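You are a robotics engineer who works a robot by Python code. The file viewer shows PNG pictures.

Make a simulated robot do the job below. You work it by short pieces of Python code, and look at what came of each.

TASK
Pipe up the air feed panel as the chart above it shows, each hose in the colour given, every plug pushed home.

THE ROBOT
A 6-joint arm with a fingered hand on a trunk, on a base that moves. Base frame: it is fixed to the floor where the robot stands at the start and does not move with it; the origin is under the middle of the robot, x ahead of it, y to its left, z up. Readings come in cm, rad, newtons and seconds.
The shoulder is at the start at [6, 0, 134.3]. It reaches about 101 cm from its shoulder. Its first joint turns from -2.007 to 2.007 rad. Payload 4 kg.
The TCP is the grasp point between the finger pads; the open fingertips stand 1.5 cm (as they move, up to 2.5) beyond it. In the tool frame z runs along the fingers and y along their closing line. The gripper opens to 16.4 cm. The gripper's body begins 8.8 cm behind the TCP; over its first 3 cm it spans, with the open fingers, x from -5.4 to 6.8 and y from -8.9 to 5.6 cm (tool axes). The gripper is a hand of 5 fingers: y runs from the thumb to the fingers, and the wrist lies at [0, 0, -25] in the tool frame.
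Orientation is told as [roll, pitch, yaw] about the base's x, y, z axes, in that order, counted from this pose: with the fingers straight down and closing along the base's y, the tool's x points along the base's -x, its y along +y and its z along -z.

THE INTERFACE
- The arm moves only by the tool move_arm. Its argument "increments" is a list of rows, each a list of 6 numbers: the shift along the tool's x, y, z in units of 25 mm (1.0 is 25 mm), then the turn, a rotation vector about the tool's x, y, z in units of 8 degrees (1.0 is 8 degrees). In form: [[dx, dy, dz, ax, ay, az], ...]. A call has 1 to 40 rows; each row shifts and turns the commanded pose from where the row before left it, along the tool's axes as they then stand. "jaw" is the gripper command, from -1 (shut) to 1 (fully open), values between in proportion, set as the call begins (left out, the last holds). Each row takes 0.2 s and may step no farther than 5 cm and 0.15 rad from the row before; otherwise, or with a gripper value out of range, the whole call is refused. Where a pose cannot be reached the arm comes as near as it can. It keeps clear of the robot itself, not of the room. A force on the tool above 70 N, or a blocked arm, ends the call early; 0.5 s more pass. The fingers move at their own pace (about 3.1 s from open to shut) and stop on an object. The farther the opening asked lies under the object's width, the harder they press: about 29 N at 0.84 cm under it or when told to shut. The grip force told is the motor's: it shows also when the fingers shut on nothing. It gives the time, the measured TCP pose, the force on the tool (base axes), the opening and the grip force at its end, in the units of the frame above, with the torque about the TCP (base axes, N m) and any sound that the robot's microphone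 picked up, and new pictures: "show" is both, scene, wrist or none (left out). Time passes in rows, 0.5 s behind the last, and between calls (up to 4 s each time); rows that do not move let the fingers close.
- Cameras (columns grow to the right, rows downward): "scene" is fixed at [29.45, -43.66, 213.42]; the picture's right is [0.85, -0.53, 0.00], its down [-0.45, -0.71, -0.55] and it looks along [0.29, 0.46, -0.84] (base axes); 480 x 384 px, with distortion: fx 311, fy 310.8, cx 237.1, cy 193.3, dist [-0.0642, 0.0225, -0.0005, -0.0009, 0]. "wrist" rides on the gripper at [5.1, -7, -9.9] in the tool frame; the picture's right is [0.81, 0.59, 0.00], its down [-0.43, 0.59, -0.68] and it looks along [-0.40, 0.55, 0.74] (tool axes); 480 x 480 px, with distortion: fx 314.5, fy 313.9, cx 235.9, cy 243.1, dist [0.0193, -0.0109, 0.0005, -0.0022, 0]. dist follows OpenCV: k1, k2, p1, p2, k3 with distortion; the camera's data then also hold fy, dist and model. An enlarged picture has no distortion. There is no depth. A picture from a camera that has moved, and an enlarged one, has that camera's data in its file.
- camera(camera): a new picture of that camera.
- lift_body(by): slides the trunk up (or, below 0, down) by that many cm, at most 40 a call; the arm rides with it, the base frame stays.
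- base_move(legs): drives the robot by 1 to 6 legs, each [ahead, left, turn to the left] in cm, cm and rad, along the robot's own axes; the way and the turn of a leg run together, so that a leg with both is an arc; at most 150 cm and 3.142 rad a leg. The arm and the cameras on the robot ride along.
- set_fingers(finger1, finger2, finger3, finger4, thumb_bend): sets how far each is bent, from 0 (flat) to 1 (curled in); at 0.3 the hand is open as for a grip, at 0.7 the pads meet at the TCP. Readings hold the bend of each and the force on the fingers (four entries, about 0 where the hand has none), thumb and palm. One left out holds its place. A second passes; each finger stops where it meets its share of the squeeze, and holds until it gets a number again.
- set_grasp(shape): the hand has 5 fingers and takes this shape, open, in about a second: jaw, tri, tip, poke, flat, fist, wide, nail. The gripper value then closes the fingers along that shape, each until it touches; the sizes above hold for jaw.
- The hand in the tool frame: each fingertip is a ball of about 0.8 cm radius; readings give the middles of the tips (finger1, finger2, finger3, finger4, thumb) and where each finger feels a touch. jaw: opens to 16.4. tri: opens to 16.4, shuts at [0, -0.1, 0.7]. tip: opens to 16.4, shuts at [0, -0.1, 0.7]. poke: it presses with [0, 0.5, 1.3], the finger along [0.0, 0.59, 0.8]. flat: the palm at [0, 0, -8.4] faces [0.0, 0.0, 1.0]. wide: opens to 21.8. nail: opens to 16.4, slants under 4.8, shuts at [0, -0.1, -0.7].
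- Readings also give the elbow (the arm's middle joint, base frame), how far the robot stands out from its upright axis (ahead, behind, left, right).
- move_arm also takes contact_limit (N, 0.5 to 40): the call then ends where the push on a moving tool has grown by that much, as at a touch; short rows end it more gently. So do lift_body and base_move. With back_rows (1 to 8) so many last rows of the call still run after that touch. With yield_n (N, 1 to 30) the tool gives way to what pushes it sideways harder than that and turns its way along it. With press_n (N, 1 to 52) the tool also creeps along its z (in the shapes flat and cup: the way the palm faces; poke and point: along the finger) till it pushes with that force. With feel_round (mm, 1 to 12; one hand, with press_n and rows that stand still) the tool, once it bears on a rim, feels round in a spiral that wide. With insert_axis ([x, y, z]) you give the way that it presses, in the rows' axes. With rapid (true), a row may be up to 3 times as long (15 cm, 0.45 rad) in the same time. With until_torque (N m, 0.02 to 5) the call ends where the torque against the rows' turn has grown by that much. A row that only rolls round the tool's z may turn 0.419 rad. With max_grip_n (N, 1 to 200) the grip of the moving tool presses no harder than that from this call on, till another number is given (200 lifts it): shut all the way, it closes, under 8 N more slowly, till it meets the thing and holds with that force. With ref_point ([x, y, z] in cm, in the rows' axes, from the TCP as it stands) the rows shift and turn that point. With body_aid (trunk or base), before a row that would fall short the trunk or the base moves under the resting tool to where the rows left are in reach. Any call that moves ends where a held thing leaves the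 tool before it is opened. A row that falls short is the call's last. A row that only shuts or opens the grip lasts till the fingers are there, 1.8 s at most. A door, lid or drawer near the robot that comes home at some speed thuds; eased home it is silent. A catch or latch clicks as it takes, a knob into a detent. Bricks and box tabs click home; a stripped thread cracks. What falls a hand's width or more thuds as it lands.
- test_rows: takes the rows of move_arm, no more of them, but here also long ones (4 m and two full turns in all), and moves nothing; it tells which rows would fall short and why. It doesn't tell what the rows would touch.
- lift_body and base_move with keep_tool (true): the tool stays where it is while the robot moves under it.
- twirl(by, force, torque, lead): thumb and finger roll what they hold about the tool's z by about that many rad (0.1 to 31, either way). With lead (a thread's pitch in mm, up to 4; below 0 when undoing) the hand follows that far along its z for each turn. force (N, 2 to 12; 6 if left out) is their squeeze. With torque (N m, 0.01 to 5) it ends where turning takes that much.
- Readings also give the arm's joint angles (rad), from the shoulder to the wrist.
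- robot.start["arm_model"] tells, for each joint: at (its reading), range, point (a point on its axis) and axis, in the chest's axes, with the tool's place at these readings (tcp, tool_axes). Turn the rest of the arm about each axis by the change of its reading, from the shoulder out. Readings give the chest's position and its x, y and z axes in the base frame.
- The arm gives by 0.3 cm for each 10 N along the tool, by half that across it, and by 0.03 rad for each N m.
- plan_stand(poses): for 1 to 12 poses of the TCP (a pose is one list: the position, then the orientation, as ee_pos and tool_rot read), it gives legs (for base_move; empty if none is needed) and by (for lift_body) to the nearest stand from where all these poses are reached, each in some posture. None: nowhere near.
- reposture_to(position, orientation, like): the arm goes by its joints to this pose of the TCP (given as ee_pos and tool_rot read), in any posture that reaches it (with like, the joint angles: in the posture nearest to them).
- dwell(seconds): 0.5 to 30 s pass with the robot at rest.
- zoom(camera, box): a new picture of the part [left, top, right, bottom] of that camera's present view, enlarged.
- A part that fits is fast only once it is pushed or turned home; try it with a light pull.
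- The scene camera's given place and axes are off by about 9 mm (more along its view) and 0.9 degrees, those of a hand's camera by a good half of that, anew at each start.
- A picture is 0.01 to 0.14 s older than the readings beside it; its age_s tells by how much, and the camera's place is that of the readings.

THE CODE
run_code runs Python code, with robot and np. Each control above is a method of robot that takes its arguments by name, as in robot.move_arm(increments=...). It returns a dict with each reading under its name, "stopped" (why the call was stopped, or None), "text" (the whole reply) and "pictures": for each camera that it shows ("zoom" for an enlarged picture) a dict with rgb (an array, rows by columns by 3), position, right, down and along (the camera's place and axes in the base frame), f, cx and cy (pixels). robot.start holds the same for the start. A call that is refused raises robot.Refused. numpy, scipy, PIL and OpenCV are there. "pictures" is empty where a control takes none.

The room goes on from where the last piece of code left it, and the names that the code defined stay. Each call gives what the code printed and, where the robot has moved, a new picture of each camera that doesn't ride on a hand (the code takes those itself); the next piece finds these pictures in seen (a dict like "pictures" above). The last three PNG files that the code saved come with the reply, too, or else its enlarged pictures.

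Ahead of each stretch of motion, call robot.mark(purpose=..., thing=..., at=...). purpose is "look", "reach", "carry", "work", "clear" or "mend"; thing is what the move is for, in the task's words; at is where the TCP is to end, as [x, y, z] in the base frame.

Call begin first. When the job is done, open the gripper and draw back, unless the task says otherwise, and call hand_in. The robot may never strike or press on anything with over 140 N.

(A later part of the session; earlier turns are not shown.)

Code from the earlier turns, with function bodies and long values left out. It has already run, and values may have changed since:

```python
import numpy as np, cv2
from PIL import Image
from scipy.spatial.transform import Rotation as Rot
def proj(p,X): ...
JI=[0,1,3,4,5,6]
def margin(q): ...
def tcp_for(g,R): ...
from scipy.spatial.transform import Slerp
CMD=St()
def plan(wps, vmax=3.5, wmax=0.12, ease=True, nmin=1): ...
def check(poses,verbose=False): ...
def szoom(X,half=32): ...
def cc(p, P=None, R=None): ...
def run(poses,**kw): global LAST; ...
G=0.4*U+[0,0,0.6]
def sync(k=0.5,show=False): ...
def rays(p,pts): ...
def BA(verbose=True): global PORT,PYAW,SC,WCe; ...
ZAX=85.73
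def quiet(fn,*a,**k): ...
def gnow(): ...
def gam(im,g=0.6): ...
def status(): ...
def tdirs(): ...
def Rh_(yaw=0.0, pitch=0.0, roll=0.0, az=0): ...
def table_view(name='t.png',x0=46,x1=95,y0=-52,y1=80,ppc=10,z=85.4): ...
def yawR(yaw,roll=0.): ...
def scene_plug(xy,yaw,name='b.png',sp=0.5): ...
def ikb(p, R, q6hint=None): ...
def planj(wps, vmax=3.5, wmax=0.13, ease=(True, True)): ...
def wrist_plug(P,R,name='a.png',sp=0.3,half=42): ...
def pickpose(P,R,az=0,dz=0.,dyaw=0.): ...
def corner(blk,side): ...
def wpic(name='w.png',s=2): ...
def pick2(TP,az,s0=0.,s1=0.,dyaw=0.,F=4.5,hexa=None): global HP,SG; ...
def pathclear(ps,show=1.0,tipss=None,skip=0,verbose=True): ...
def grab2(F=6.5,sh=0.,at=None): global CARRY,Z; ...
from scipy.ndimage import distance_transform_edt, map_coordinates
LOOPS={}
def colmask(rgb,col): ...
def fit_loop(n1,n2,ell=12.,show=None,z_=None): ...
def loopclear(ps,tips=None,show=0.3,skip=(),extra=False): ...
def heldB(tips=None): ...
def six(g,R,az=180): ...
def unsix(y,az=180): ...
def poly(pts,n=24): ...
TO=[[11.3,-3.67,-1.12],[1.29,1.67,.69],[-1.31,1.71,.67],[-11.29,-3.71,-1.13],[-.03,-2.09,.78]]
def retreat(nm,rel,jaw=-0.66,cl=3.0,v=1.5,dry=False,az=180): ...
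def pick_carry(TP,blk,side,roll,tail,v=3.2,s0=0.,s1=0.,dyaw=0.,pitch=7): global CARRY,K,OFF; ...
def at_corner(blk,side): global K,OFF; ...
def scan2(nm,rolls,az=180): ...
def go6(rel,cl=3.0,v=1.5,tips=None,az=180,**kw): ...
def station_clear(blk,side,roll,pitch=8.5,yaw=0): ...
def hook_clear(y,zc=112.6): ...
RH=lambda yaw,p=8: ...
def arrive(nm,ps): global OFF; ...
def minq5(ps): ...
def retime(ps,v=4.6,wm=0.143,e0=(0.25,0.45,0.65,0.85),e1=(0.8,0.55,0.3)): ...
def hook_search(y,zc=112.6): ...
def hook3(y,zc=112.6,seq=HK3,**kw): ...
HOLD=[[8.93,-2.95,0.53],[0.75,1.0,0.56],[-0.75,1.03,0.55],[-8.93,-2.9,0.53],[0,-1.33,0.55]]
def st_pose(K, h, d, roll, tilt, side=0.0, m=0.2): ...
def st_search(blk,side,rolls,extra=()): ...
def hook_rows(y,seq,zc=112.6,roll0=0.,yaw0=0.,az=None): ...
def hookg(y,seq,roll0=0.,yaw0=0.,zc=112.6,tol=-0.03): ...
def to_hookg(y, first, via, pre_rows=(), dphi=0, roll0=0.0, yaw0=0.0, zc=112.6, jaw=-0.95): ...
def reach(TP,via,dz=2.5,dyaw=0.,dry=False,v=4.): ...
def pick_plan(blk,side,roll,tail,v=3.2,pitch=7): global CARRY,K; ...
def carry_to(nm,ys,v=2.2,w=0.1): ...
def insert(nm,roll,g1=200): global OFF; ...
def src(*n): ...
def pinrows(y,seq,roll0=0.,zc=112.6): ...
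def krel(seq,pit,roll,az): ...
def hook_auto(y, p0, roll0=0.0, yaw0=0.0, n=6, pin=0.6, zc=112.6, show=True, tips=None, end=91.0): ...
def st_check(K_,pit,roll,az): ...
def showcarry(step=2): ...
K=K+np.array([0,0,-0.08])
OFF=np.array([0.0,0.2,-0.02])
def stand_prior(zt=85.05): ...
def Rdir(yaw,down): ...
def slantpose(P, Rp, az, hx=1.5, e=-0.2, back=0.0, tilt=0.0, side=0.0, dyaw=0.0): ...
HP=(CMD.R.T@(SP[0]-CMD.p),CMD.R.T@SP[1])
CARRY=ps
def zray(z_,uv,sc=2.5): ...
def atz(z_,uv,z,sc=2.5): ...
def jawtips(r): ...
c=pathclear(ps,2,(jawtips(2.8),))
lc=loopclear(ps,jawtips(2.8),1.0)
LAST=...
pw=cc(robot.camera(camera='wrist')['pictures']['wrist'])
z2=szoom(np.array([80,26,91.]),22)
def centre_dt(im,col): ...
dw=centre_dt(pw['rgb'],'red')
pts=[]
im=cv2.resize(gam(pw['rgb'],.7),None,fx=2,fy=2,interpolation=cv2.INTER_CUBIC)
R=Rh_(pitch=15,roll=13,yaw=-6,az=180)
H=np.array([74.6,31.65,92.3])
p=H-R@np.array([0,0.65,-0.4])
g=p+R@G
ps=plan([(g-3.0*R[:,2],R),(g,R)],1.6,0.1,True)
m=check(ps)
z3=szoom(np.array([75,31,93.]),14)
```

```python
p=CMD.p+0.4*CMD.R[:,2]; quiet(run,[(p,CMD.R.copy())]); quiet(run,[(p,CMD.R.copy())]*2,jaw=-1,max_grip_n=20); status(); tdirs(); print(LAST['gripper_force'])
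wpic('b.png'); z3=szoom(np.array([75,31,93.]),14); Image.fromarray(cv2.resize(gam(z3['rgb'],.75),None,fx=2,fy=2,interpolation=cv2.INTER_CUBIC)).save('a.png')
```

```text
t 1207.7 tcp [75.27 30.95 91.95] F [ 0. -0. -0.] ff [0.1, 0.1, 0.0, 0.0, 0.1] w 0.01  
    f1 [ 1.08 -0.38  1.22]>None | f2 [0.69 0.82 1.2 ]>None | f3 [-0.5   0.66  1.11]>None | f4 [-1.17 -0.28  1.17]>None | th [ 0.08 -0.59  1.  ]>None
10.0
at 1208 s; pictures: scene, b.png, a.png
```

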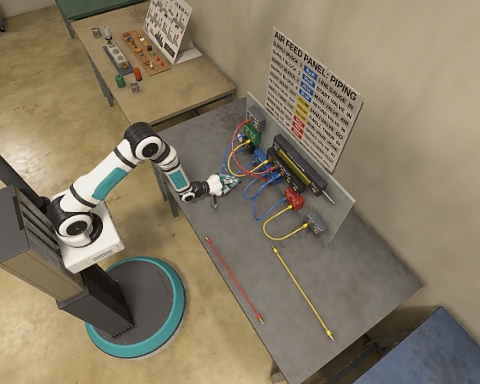

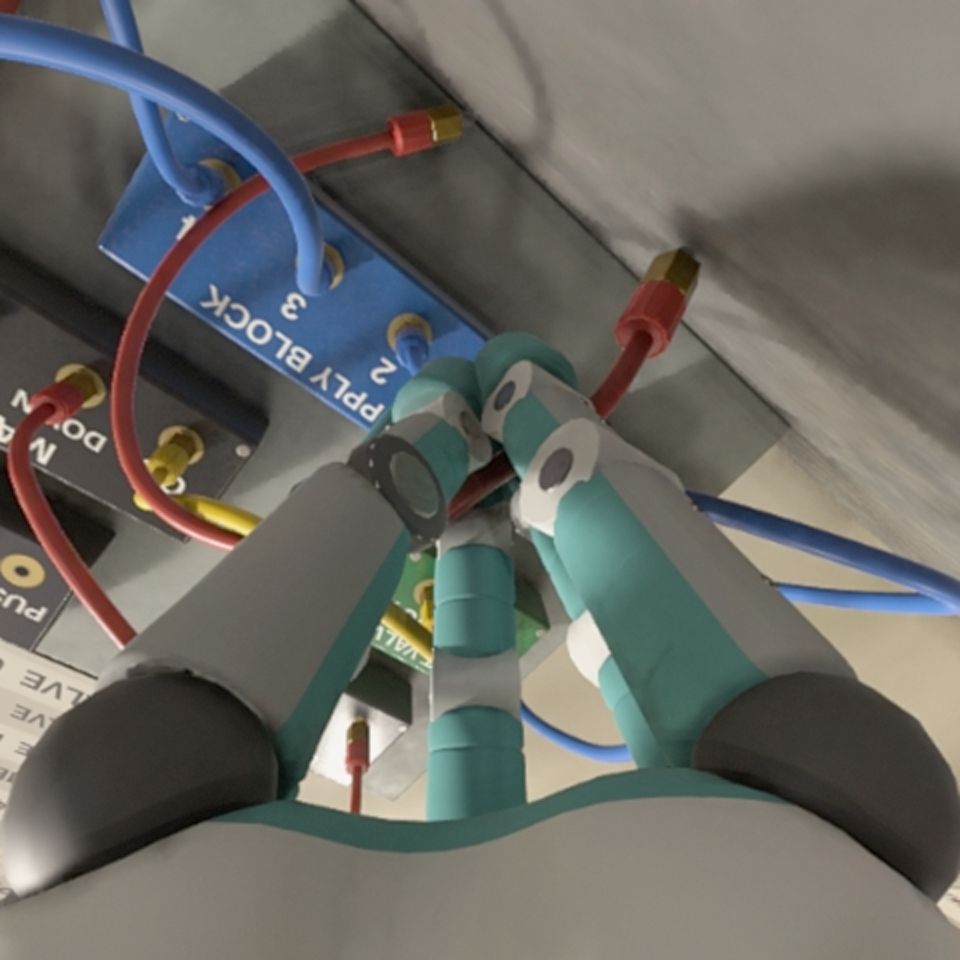

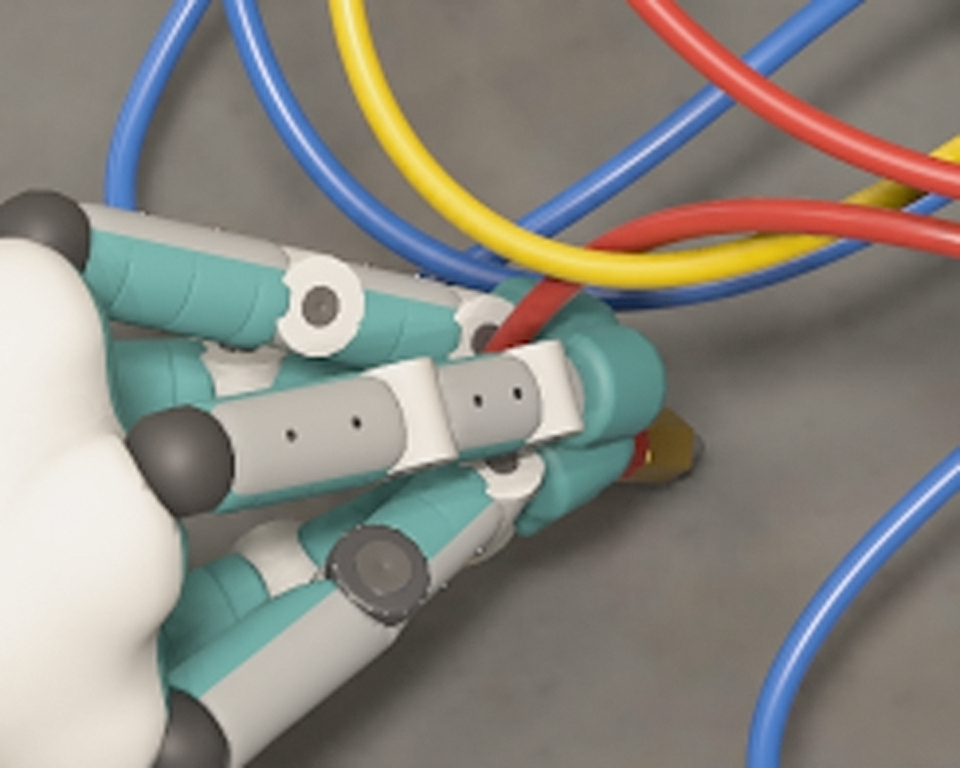

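```python
Rend=Rh_(pitch=88,yaw=-22,az=180)
ps,m,_,_=planj([(np.array([69.,32.3,91.8]),0.12),(np.array([61.,35,91.5]),0.42),(np.array([53.,38.5,91]),0.78),(np.array([45.,43,90.5]),Rend)],1.6,0.07); m=check(ps); pathclear(ps,2,(None,)); PULL=ps
for i,(p,R) in enumerate(ps):
    if i%3==0: print(i,(p+R@G).round(1),R[:,2].round(2),R[:,0].round(2))
j=[i for i,(p,R) in enumerate(ps) if (p+R@G)[0]<61.5][0]
robot.mark(purpose='mend',thing='red hose: draw it out of the loops',at=[45,43,90.5])
if m>0.03:
    quiet(run,ps[:j+1],contact_limit=4); status(); tdirs()
    wpic('b.png'); z3=szoom(np.array([76,29,93.]),28); Image.fromarray(cv2.resize(gam(z3['rgb'],.75),None,fx=2.5,fy=2.5,interpolation=cv2.INTER_CUBIC)).save('a.png')
```

```text
rows 25 margin 12 end q [-23.  26. 131.  -4.  21. -42.] table -5.1 4.5 face 12.9 35.1
rows 25 margin 12 deg, max dq 0.10, min|q5| 2, end q [-23.  26. 131.  -4.  21. -42.]
clear {'ca-TABLE': (0.51, 0), 'f1-TABLE': (1.82, 0)}
0 [75.3 30.8 91.8] [ 0.96 -0.09 -0.27] [-0.24  0.25 -0.94]
3 [71.  31.8 91.8] [ 0.93 -0.06 -0.35] [-0.32  0.28 -0.9 ]
6 [66.7 33.  91.8] [ 0.88 -0.01 -0.48] [-0.45  0.33 -0.83]
9 [62.8 34.3 91.6] [ 0.76  0.03 -0.65] [-0.61  0.4  -0.69]
12 [59.1 35.7 91.4] [ 0.61  0.07 -0.79] [-0.73  0.44 -0.53]
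15 [55.7 37.2 91.2] [ 0.43  0.08 -0.9 ] [-0.82  0.46 -0.35]
18 [52.1 39.  90.9] [ 0.26  0.06 -0.96] [-0.87  0.45 -0.2 ]
21 [48.  41.2 90.7] [ 0.11  0.02 -0.99] [-0.91  0.41 -0.09]
24 [45.  43.  90.5] [ 0.03 -0.01 -1.  ] [-0.93  0.36 -0.03]
t 1214.6 tcp [61.11 34.96 92.02] F [ 1.2 -0.6  0.9] ff [0.1, 0.0, 0.0, 0.0, 0.0] w 0.01  
    f1 [ 0.85 -0.23  1.08]>None | f2 [0.6  0.59 1.09]>None | f3 [-0.4   0.63  1.11]>None | f4 [-0.96 -0.15  1.16]>None | th [-0.03 -0.29  0.92]>None
at 1215 s; pictures: scene, b.png, a.png
```

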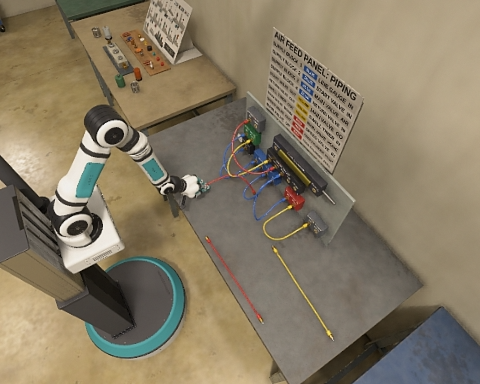

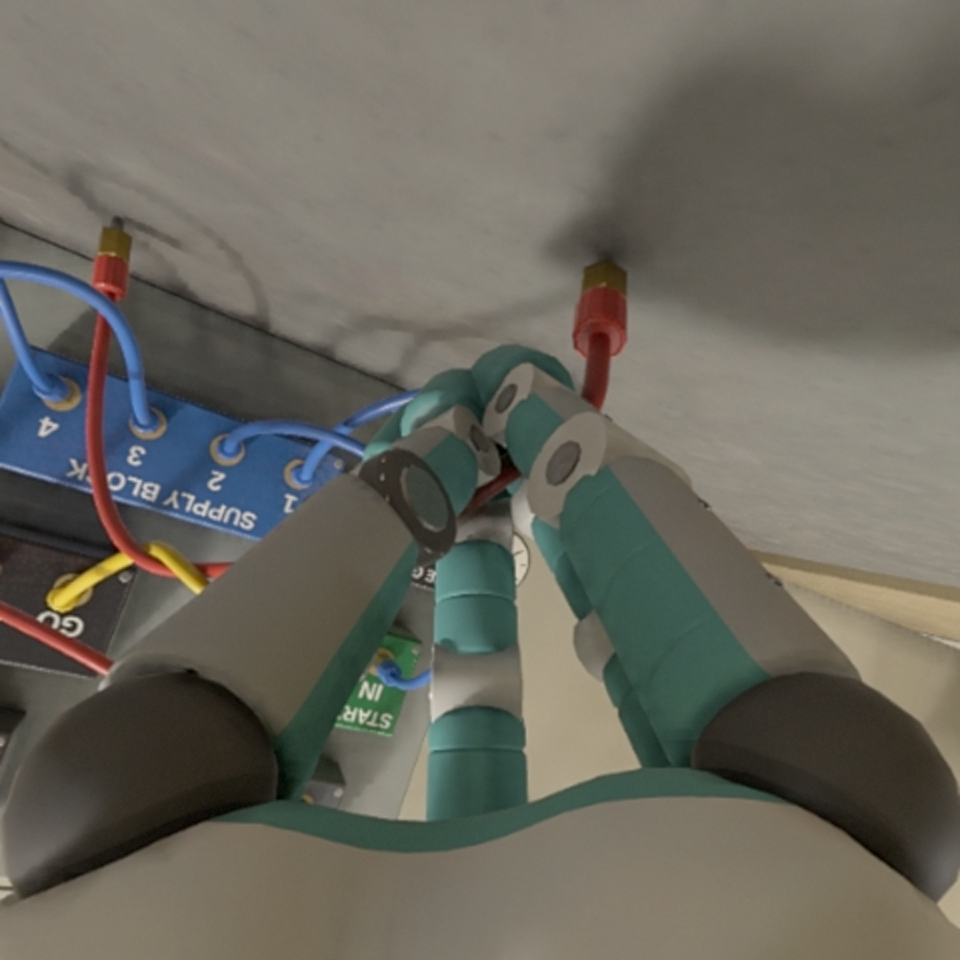

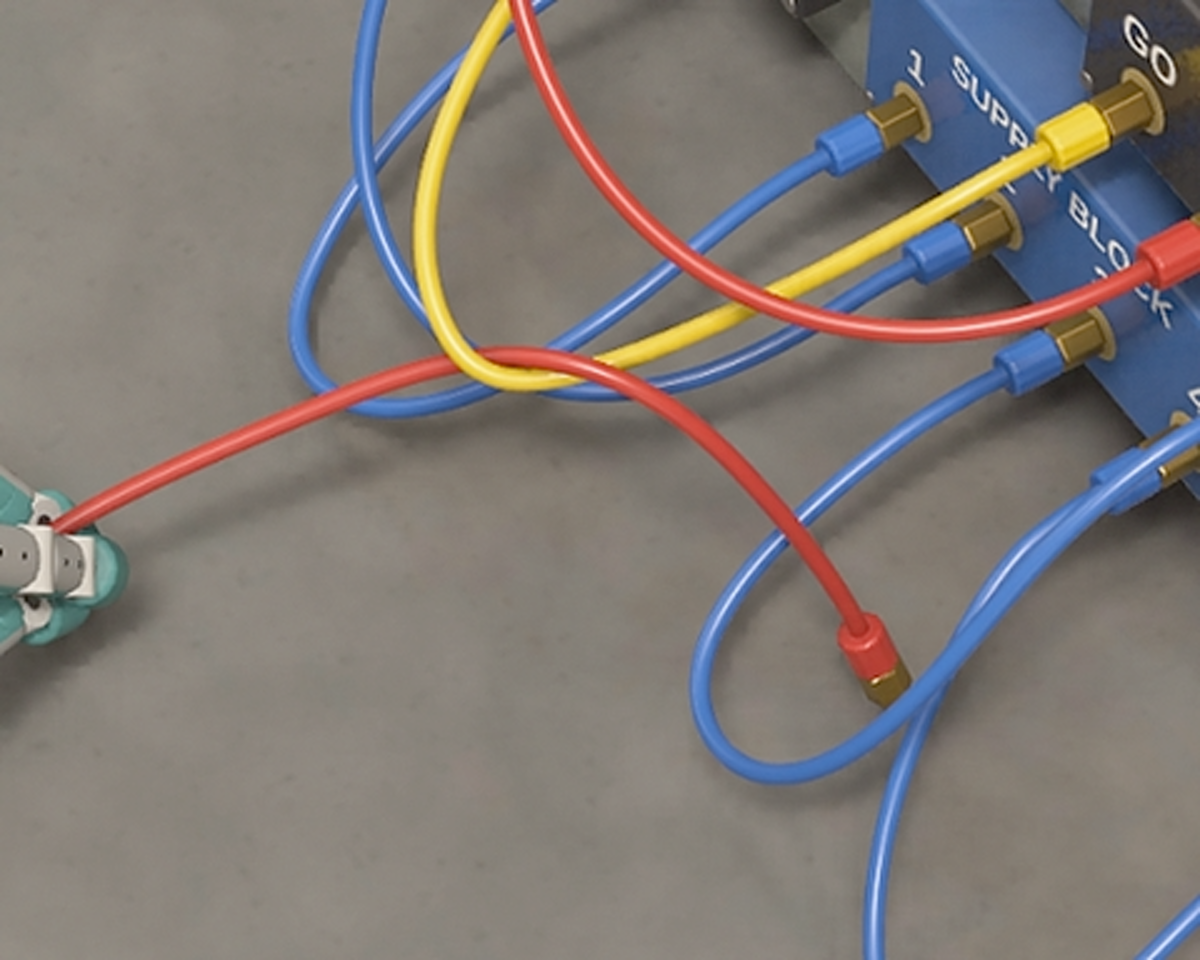

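```python
quiet(run,PULL[j+1:],contact_limit=4); status(); tdirs()
wpic('b.png'); z3=szoom(np.array([68,33,92.]),36); Image.fromarray(cv2.resize(gam(z3['rgb'],.75),None,fx=2.5,fy=2.5,interpolation=cv2.INTER_CUBIC)).save('a.png')
```

```text
t 1222.5 tcp [45.05 43.19 91.12] F [-0.7  0.4  0.3] ff [0.0, 0.0, 0.0, 0.0, 0.1] w 0.01  ['heard: thud']
    f1 [ 0.85 -0.23  1.08]>None | f2 [0.6  0.59 1.09]>None | f3 [-0.4   0.63  1.11]>None | f4 [-0.96 -0.15  1.16]>None | th [-0.03 -0.29  0.92]>None
at 1223 s; pictures: scene, b.png, a.png
```

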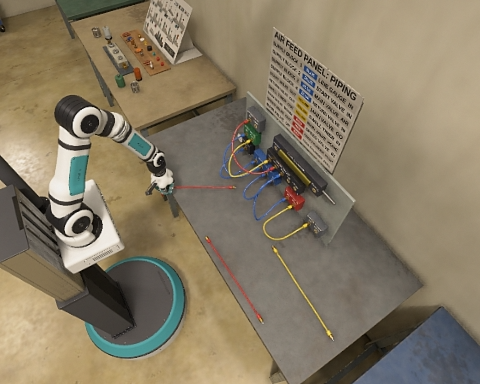

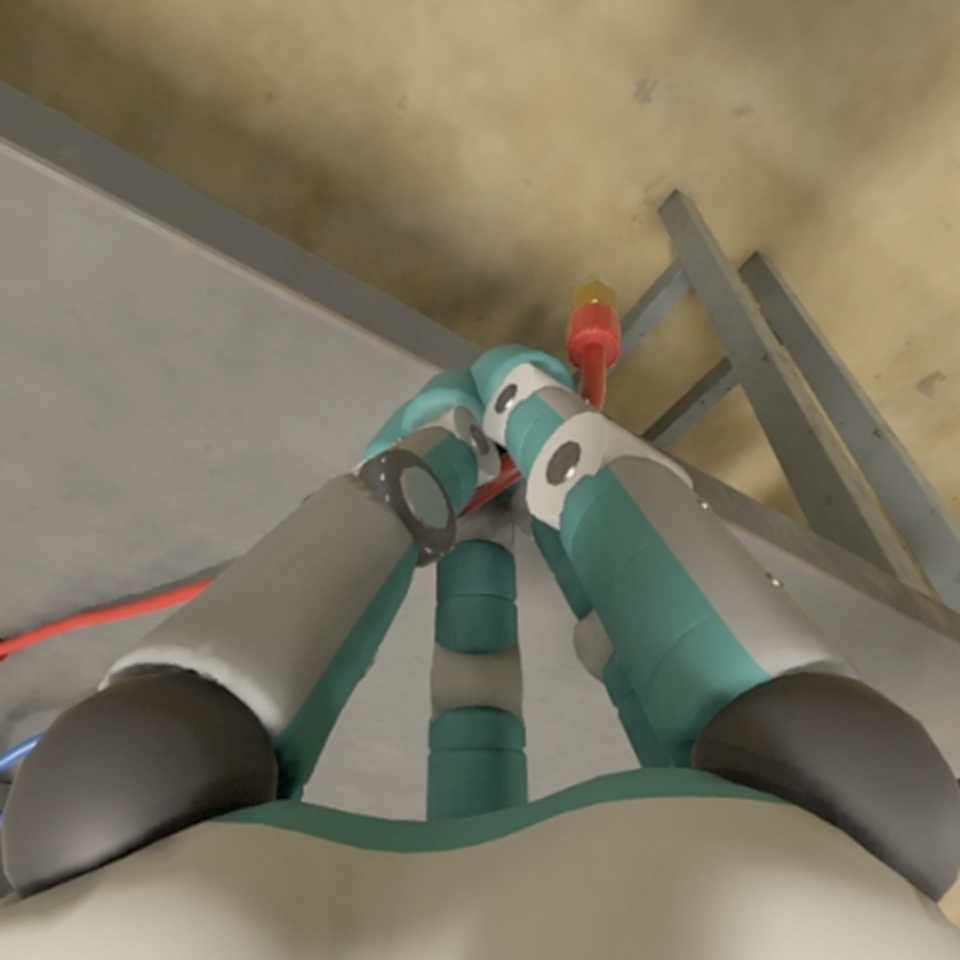

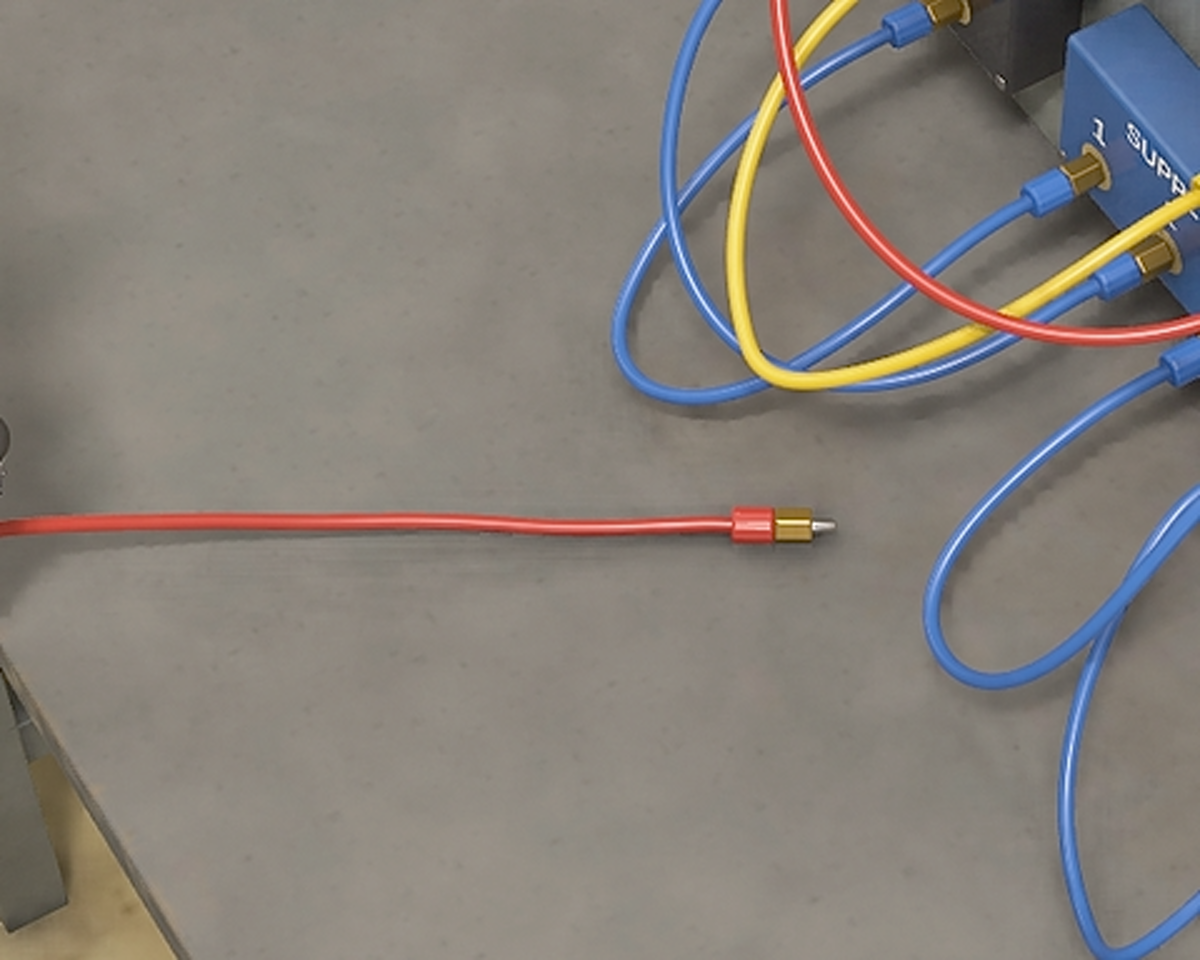

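```python
import dis
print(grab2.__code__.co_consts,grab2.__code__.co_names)
Rd=lambda yaw:Rh_(pitch=90,yaw=yaw-PYAW,az=180)
ps=plan([((45.5,47,93),Rd(-32)),((48.5,55,93),Rd(-50)),((53.5,62.5,91.5),Rd(-64)),((55.5,66.5,87.6),Rd(-70))],3.,0.12,True); m=check(ps); pathclear(ps,1.5,(None,)); print(ps[-1][1].round(2))
robot.mark(purpose='mend',thing='red hose: lay it flat on the table',at=[55.5,66.5,88.2])
quiet(run,ps); status(); LAST=robot.set_grasp(shape='tri'); print(LAST['stopped'],LAST['fingertips']); wpic('b.png'); table_view('t.png',y0=-10,y1=90)
```

```text
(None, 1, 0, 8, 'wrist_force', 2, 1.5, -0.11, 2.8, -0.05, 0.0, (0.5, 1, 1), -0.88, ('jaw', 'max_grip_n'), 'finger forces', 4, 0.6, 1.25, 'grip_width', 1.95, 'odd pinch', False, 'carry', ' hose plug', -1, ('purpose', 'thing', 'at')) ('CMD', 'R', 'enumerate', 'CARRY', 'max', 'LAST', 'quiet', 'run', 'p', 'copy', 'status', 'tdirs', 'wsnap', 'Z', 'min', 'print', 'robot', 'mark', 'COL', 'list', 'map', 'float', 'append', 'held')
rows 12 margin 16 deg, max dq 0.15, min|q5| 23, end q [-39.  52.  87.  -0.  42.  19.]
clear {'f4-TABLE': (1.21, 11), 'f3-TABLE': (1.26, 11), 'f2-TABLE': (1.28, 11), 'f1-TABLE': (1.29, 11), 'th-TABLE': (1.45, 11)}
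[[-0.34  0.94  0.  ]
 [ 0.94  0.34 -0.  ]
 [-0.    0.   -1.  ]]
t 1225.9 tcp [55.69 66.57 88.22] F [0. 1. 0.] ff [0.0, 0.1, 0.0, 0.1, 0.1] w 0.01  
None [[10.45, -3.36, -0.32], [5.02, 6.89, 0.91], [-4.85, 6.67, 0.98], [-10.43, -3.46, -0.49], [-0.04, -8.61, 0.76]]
at 1227 s; pictures: scene, b.png, t.png
```

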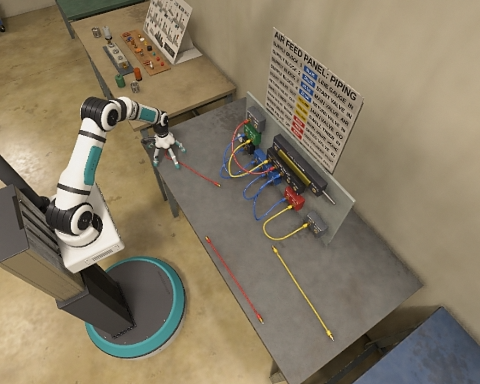

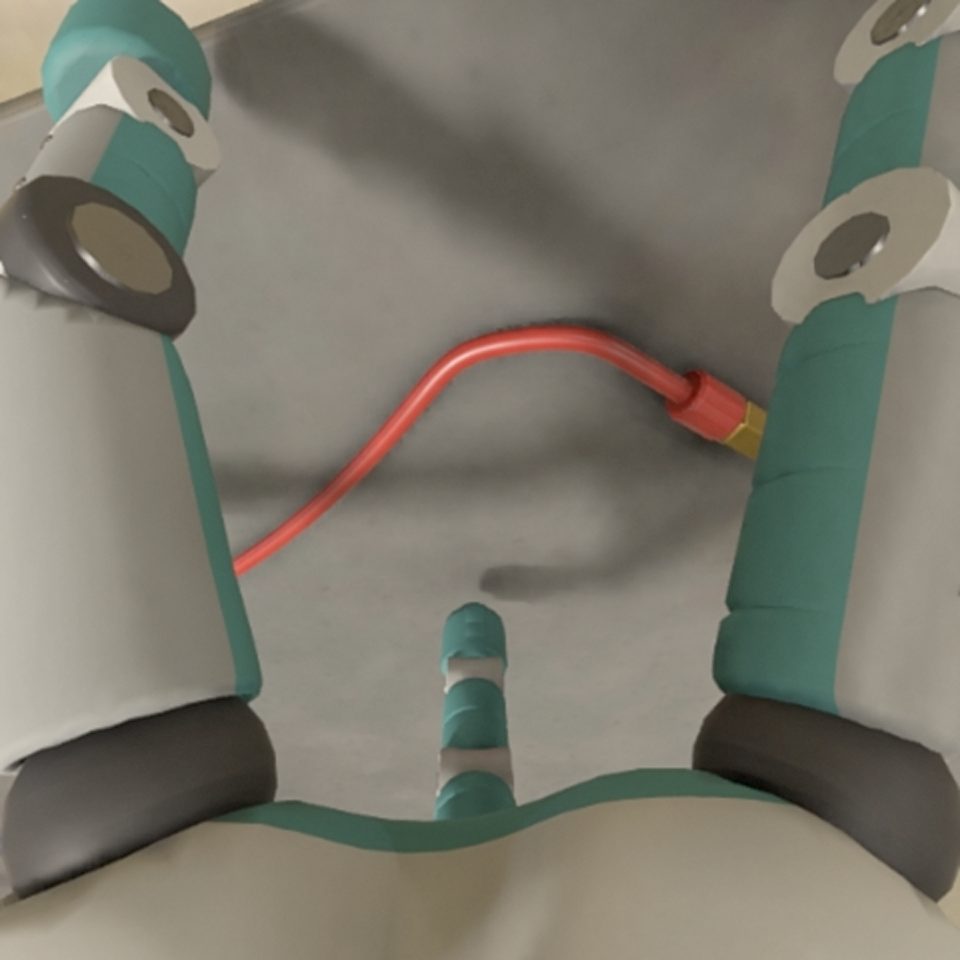

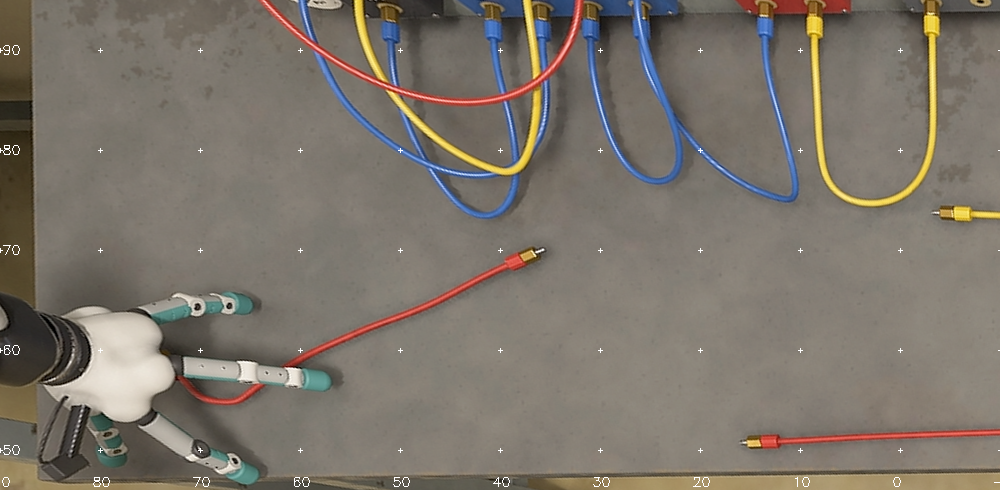

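```python
im=fit_loop('START_OUT','GO'); print(LOOPS[('START_OUT','GO')][6:19].round(1).tolist()); Image.fromarray(cv2.resize(im,None,fx=2,fy=2)).save('a.png')
TP=scene_plug((69.7,36.5),-68)
for az in (0,180):
  for dy in (-10,0,10):
    g,R=pickpose(*TP,az,0,dy); p=tcp_for(g,R); q=ikb(p,R)[0]; print(az,dy,np.degrees(q[JI]).round(0),'m %.0f'%np.degrees(margin(q)),end=' '); loopclear([(p+OFF+[0,0,dz],R) for dz in (0,2.5)],TO,0.5)
```

```text
[[78.7, 39.0, 100.6], [77.5, 38.4, 99.8], [76.4, 37.6, 99.1], [75.4, 36.6, 98.5], [74.6, 35.4, 98.0], [74.0, 34.0, 97.7], [73.8, 32.4, 97.6], [73.9, 30.9, 97.8], [74.4, 29.5, 98.2], [75.2, 28.3, 98.8], [76.2, 27.4, 99.5], [77.4, 26.8, 100.3], [78.6, 26.3, 101.0]]
scene plug [69.73 36.12 85.72] yaw -65.7 score 52.5
0 -10 [ -8.  54.  85.  -0.  41. 174.] m -2 loops {'th-S2': (-0.77, 'row 1', 'th2', '18cm'), 'th-S1': (-0.35, 'row 0', 'th1', '18cm'), 'th-START_IN': (0.12, 'row 1', 'th2', '18cm'), 'pa-START_OUT': (0.31, 'row 0', 'palm', '16cm')}
0 0 [ -8.  54.  85.  -0.  41. 164.] m 8 loops {'th-S2': (-0.34, 'row 1', 'th2', '19cm'), 'th-S1': (-0.17, 'row 0', 'th1', '18cm'), 'th-START_IN': (0.11, 'row 1', 'th2', '18cm'), 'ca-START_OUT': (0.2, 'row 1', 'cam', '12cm'), 'pa-START_OUT': (0.29, 'row 0', 'palm', '16cm'), 'f1-START_OUT': (0.45, 'row 1', 'f12', '18cm')}
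0 10 [ -8.  54.  85.  -0.  41. 154.] m 18 loops {'ca-START_OUT': (-1.11, 'row 1', 'cam', '10cm'), 'f1-START_OUT': (0.08, 'row 1', 'f12', '17cm'), 'th-S1': (0.15, 'row 0', 'th1', '19cm'), 'f1-S2': (0.23, 'row 0', 'f11', '12cm'), 'pa-START_OUT': (0.26, 'row 0', 'palm', '16cm'), 'th-GAUGE': (0.31, 'row 0', 'th1', '18cm'), 'th-START_IN': (0.34, 'row 1', 'th2', '18cm')}
180 -10 [-8. 55. 84. -0. 42. -6.] m 39 loops {'f3-S2': (-0.54, 'row 1', 'f32', '15cm'), 'f3-S1': (-0.09, 'row 0', 'f31', '15cm'), 'pa-START_OUT': (0.0, 'row 0', 'palm', '16cm')}
180 0 [ -8.  55.  84.  -0.  42. -16.] m 39 loops {'f3-S2': (-1.16, 'row 1', 'f32', '16cm'), 'f3-S1': (-0.47, 'row 0', 'f31', '16cm'), 'pa-START_OUT': (0.03, 'row 0', 'palm', '16cm')}
180 10 [ -8.  54.  84.  -0.  42. -26.] m 39 loops {'f3-S2': (-1.04, 'row 1', 'f32', '16cm'), 'f3-S1': (-0.69, 'row 0', 'f31', '16cm'), 'pa-START_OUT': (0.06, 'row 0', 'palm', '16cm')}
at 1227 s; pictures: a.png, b.png
```

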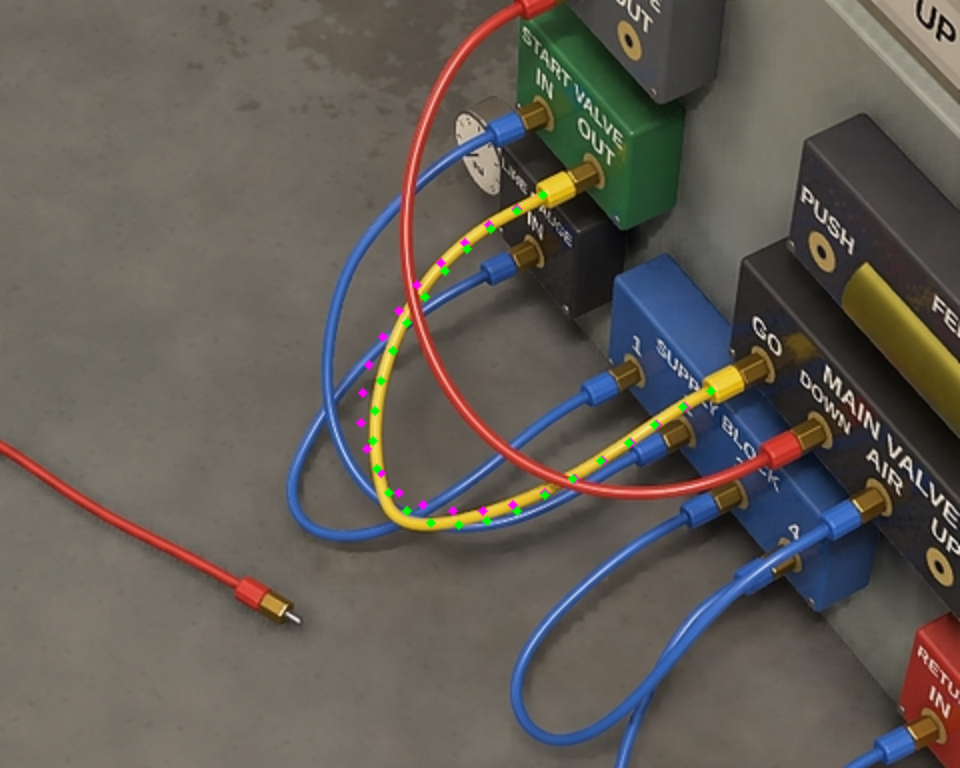

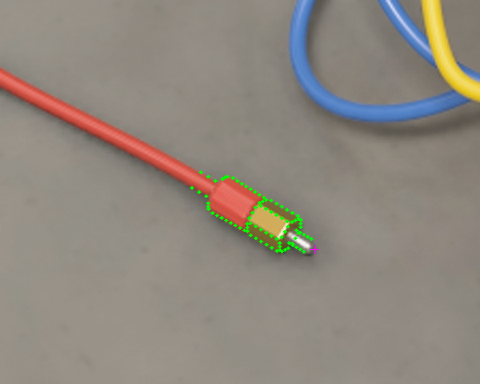

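```python
st_search('CYL','L',(0,-4,-8,-12,-16))
K_=corner('CYL','L')+OFF
for pit,ro in ((9,8),(11,8),(11,12),(13,12),(13,8),(11,5)): st_check(K_,pit,ro,180)
HPs=HP; AZ=180; SG=-1
HP=(np.array([-1.3,-0.3,1.3]),Rot.from_euler('y',-(180-42),degrees=True).as_matrix()); print(HP[1][:,0])
for y_,p0,r0,ya in ((24.8,1.5,10,0),(24.8,2,10,-4),(24.6,3,14,-4)): print(y_,p0,r0,ya); hook_auto(y_,p0,r0,ya,tips=HOLD,n=3,pin=0.55)
HP=HPs
```

```text
CYL L (0.1, 0, 5, 4, 0.05, {'th-CYL': 0.1, 'f2-CYL': 0.32, 'f1-CYL': 0.38})
CYL L (0.19, -4, 5, 8, 0.05, {'th-CYL': 0.19, 'f2-CYL': 0.28, 'f1-CYL': 0.3})
CYL L (0.25, -8, 7, 8, 0.05, {'th-CYL': 0.25, 'f2-CYL': 0.28, 'f1-CYL': 0.35})
CYL L (0.27, -12, 11, 8, 0.05, {'f2-CYL': 0.27, 'f1-BARREL2': 0.27, 'th-CYL': 0.29})
CYL L (0.03, -16, 13, 8, 0.05, {'f1-BARREL2': 0.03, 'f2-CYL': 0.26, 'f1-BARREL': 0.32})
9 8 clear {'th-CYL': (0.14, 3), 'f2-CYL': (0.2, 7), 'f1-BARREL3': (0.23, 8), 'f1-CYL': (0.26, 8), 'f1-BARREL2': (0.33, 8)}
loops {}
11 8 clear {'th-CYL': (0.14, 3), 'f2-CYL': (0.2, 7), 'f1-BARREL3': (0.29, 8), 'f1-BARREL2': (0.35, 8), 'f1-CYL': (0.47, 8)}
loops {}
11 12 clear {'f1-BARREL3': (-0.12, 8), 'f1-BARREL2': (-0.09, 8), 'th-CYL': (0.2, 3), 'f2-CYL': (0.2, 7), 'f1-BARREL': (0.2, 8), 'f1-CYL': (0.34, 8)}
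loops {}
13 12 clear {'f1-BARREL2': (0.01, 8), 'f1-BARREL3': (0.05, 8), 'th-CYL': (0.2, 3), 'f2-CYL': (0.2, 7), 'f1-BARREL': (0.28, 8), 'f1-CYL': (0.57, 8)}
loops {}
13 8 clear {'th-CYL': (0.14, 3), 'f2-CYL': (0.2, 7), 'f1-BARREL3': (0.41, 8), 'f1-BARREL2': (0.42, 8)}
loops {}
11 5 clear {'th-CYL': (0.1, 3), 'f2-CYL': (0.2, 7), 'f1-CYL': (0.6, 8)}
loops {}
[-0.743  0.     0.669]
24.8 1.5 10 0
(np.float64(-2.27), np.float64(-0.88), np.float64(1.5), 0, 0) {'f4-CYL': -0.07, 'f2-MAIN': 0.41}
(np.float64(-2.05), np.float64(-0.68), np.float64(1.5), 0, 0) {'f4-CYL': -0.27, 'f2-MAIN': 0.43, 'f1-MAIN': 0.49}
(np.float64(-1.56), np.float64(-1.07), np.float64(1.1), 0, 0) {'f4-CYL': 0.18}
(np.float64(-0.97), np.float64(-1.31), np.float64(0.7), 0, 0) {}
(np.float64(-0.34), np.float64(-1.44), np.float64(0.5), 0, 0) {'f1-plug GO': 0.49}
loops {}
margin 26
24.8 2 10 -4
(np.float64(-2.26), np.float64(-0.87), np.float64(2.0), 0, 0) {'f4-CYL': 0.14, 'f2-MAIN': 0.35}
(np.float64(-2.04), np.float64(-0.67), np.float64(2.0), 0, 0) {'f4-CYL': -0.06, 'f2-MAIN': 0.39, 'f1-plug GO': 0.48}
(np.float64(-1.55), np.float64(-1.05), np.float64(1.4), 0, 0) {'f1-plug GO': 0.4, 'f4-CYL': 0.41, 'f3-CYL': 0.45}
(np.float64(-0.97), np.float64(-1.29), np.float64(0.9), 0, 0) {'f1-plug GO': 0.36}
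(np.float64(-0.34), np.float64(-1.44), np.float64(0.5), 0, 0) {'f1-plug GO': 0.38}
loops {'f1-GO': (0.09, 'row 1', 'f12', '3cm')}
margin 26
24.6 3 14 -4
(np.float64(-2.21), np.float64(-0.89), np.float64(3.0), 0, 0) {'f4-CYL': 0.07, 'f1-plug GO': 0.39, 'f2-MAIN': 0.46}
(np.float64(-1.99), np.float64(-0.69), np.float64(3.0), 0, 0) {'f4-CYL': -0.13, 'f1-plug GO': 0.2, 'f3-CYL': 0.35}
(np.float64(-1.51), np.float64(-1.06), np.float64(2.0), 0, 0) {'f1-plug GO': 0.11, 'f3-CYL': 0.33, 'f4-CYL': 0.38}
(np.float64(-0.95), np.float64(-1.29), np.float64(1.1), 0, 0) {'f1-plug GO': 0.01, 'f3-CYL': 0.47}
(np.float64(-0.35), np.float64(-1.44), np.float64(0.5), 0, 0) {'f1-plug GO': 0.01}
loops {'f1-GO': (-0.25, 'row 1', 'f12', '3cm')}
margin 26
at 1227 s; pictures: none, as the robot has not moved
```

```python
AZ=0; SG=1; sync(0.6)
pc=cc(robot.camera(camera='wrist')['pictures']['wrist'])
def wz(uv,z): d=rays(pc,np.array([uv],float)/2)[0]; o=np.array(pc['position']); return o+d*(z-o[2])/d[2]
a0,a1=wz((688,392),ZAX),wz((738,421),ZAX); a=(a1-a0)/np.linalg.norm(a1-a0); print(a0,a1,np.degrees(np.arctan2(a[1],a[0])))
TP=wrist_plug(a0+2.97*a,yawR(np.degrees(np.arctan2(a[1],a[0]))),sp=0.4,half=50); HEXA=1.65
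g,R=pickpose(*TP,0,2.5,0.); ps=plan([((gnow()+g)/2*[1,1,0]+[0,0,89.6],Slerp([0,1],Rot.from_matrix([CMD.R,R]))(0.5).as_matrix()),(g,R)],1.0,0.12,True); check(ps); print(g)
```

```text
[57.167 71.696 85.73 ] [58.48  72.919 85.73 ] 42.959911393584115
wrist plug [59.29 73.55 85.78] d [-0.06 -0.17  0.05] yaw 42.0 score 34.5 meas-cmd [-0.05  0.07  0.03]
rows 12 margin 31 deg, max dq 0.12, min|q5| 42, end q [-41.  58.  72.  -0.  50.  89.]
[58.06  72.447 88.38 ]
at 1227 s; pictures: a.png
```

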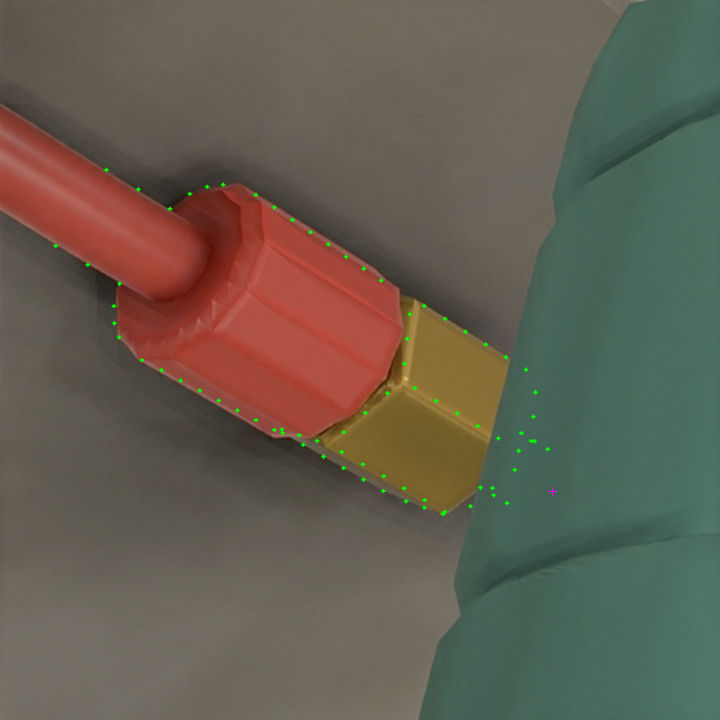

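```python
robot.mark(purpose='reach',thing='red hose plug',at=list(map(float,pickpose(*TP,0,0,0.)[0])))
quiet(run,ps,jaw=-0.66,max_grip_n=200); status(); sync(0.6); TP=wrist_plug(*TP)
if LAST['grip_width']<3.0:
    pick2(TP,0)
    ok=pick_plan('SPEED','R',12,[((56,66,100),0.72),((60,55,110.5),0.92),((68,40,119),1.0),((79,34.8,122),1.0)],3.0); print(ok); showcarry(3)
```

```text
t 1229.9 tcp [58.19 72.3  89.  ] F [-1.   0.1  1.2] ff [0.1, 0.1, 0.0, 0.1, 0.1] w 3.12  
wrist plug [59.42 73.8  85.75] d [ 0.13  0.25 -0.02] yaw 43.9 score 45.6 meas-cmd [-0.    0.03 -0.06]
at 1230 s; pictures: scene, a.png
```

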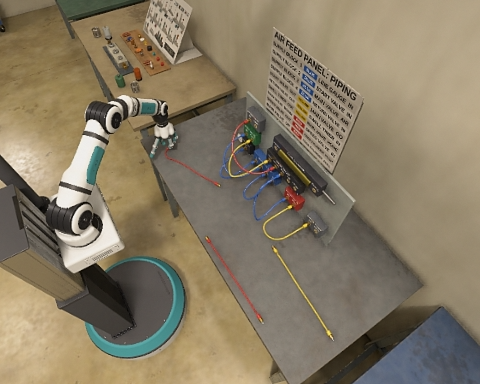

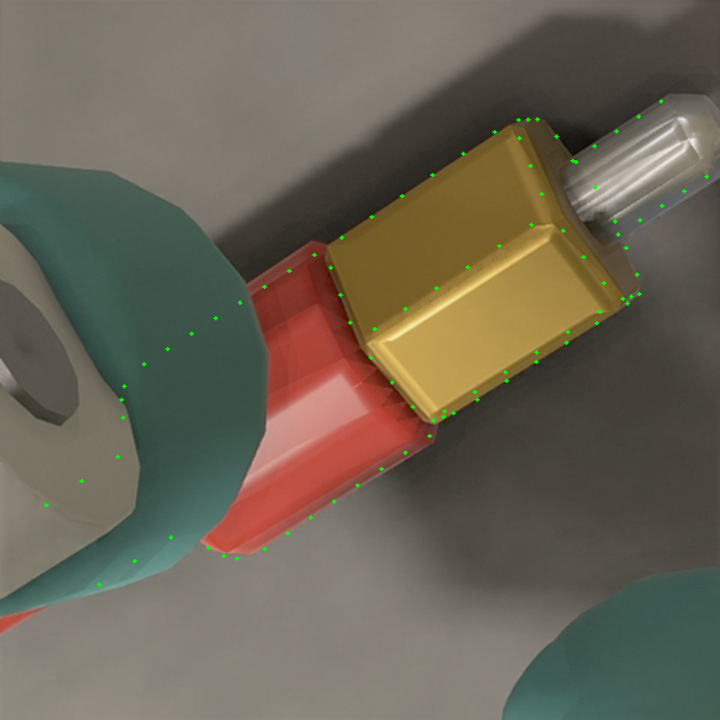

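```python
pick2(TP,0)
ok=pick_plan('SPEED','R',12,[((56,65,100),0.72),((59.5,54,110.5),0.92),((68,40,119),1.0),((79,34.8,122),1.0)],3.0); lc=loopclear(CARRY[3:],HOLD); print(ok)
if ok and not lc: print(grab2())
```

```text
touch at 85.88 [0.0, 0.0, 3.0, 0.1, 0.5, 0.0] [0.4, -0.6, 2.4]     f2 [1.31 1.75 0.61]>None | f3 [-1.31  1.69  0.7 ]>[0.1  0.07 0.85] | th [ 0.01 -2.16  0.67]>[-0.12 -0.14  0.93]
rows 31 margin 3 end q [ -7.  32. 102.  10. -38.  95.] table 0.9 24.7 face 4.1 1.0
rows 31 margin 3 deg, max dq 0.20, min|q5| 5, end q [ -7.  32. 102.  10. -38.  95.]
clear {}
loops {}
loops {}
True
t 1232.1 tcp [58.37 72.51 86.45] F [-0.1  0.2  2.5] ff [0.0, 2.4, 2.2, 0.1, 5.6] w 1.63  
    f2 [0.76 1.3  0.48]>[ 0.1  -0.72  0.26] | f3 [-0.69  1.14  0.54]>[ 0.02 -0.57  0.14] | th [ 0.   -1.41  0.63]>[0.02 0.42 0.26]
t 1238.8 tcp [ 87.11  35.6  120.65] F [ 0.4  0.3 -0.7] ff [0.0, 2.5, 2.3, 0.0, 4.6] w 1.54  
    f2 [0.79 1.02 0.51]>[ 0.11 -0.62  0.35] | f3 [-0.74  1.    0.47]>[-0.03 -0.62  0.36] | th [ 0.   -1.41  0.48]>[0.03 0.65 0.26]
True
at 1239 s; pictures: scene, 2453_zoom.png, 2455_zoom.png
```

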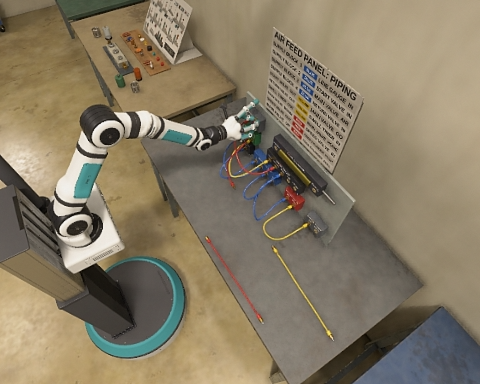

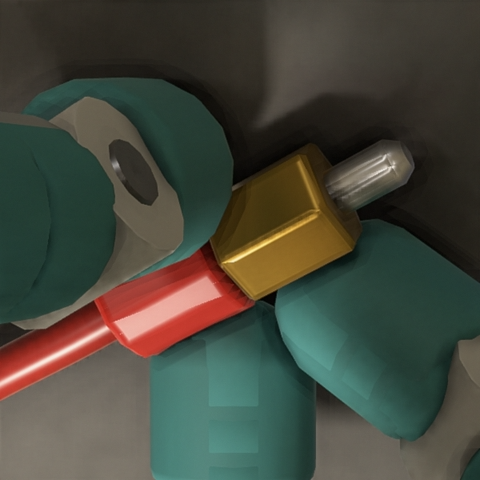

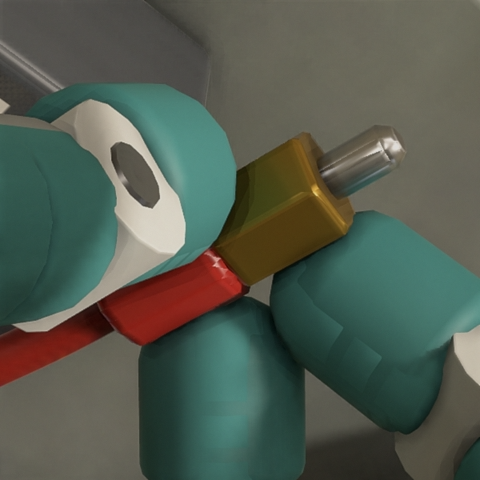

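```python
at_corner('SPEED','R'); print(OFF,K); z_=szoom(np.array([79,33,102.]),34); Image.fromarray(cv2.resize(gam(z_['rgb'],.8),None,fx=2,fy=2)).save('t.png')
```

```text
PUSH [-0.13  0.12  0.18] 100% => off [-0.09  0.08  0.14] sd [0.11 0.14 0.11]
scores [65.9, 65.9] sreg [ 0.02 -0.02] P [ 1.51 -0.37  0.88] a [0.999 0.035 0.022] phi 1.3 e 0.37 hexahead 1.50 | f2(n-0.36 d1.46 F2.5) f3(n-0.36 d1.49 F2.3) th(n-0.37 d1.06 F4.6)
[-0.091  0.081  0.141] [ 90.121  35.681 119.641]
at 1239 s; pictures: a.png, b.png, t.png
```

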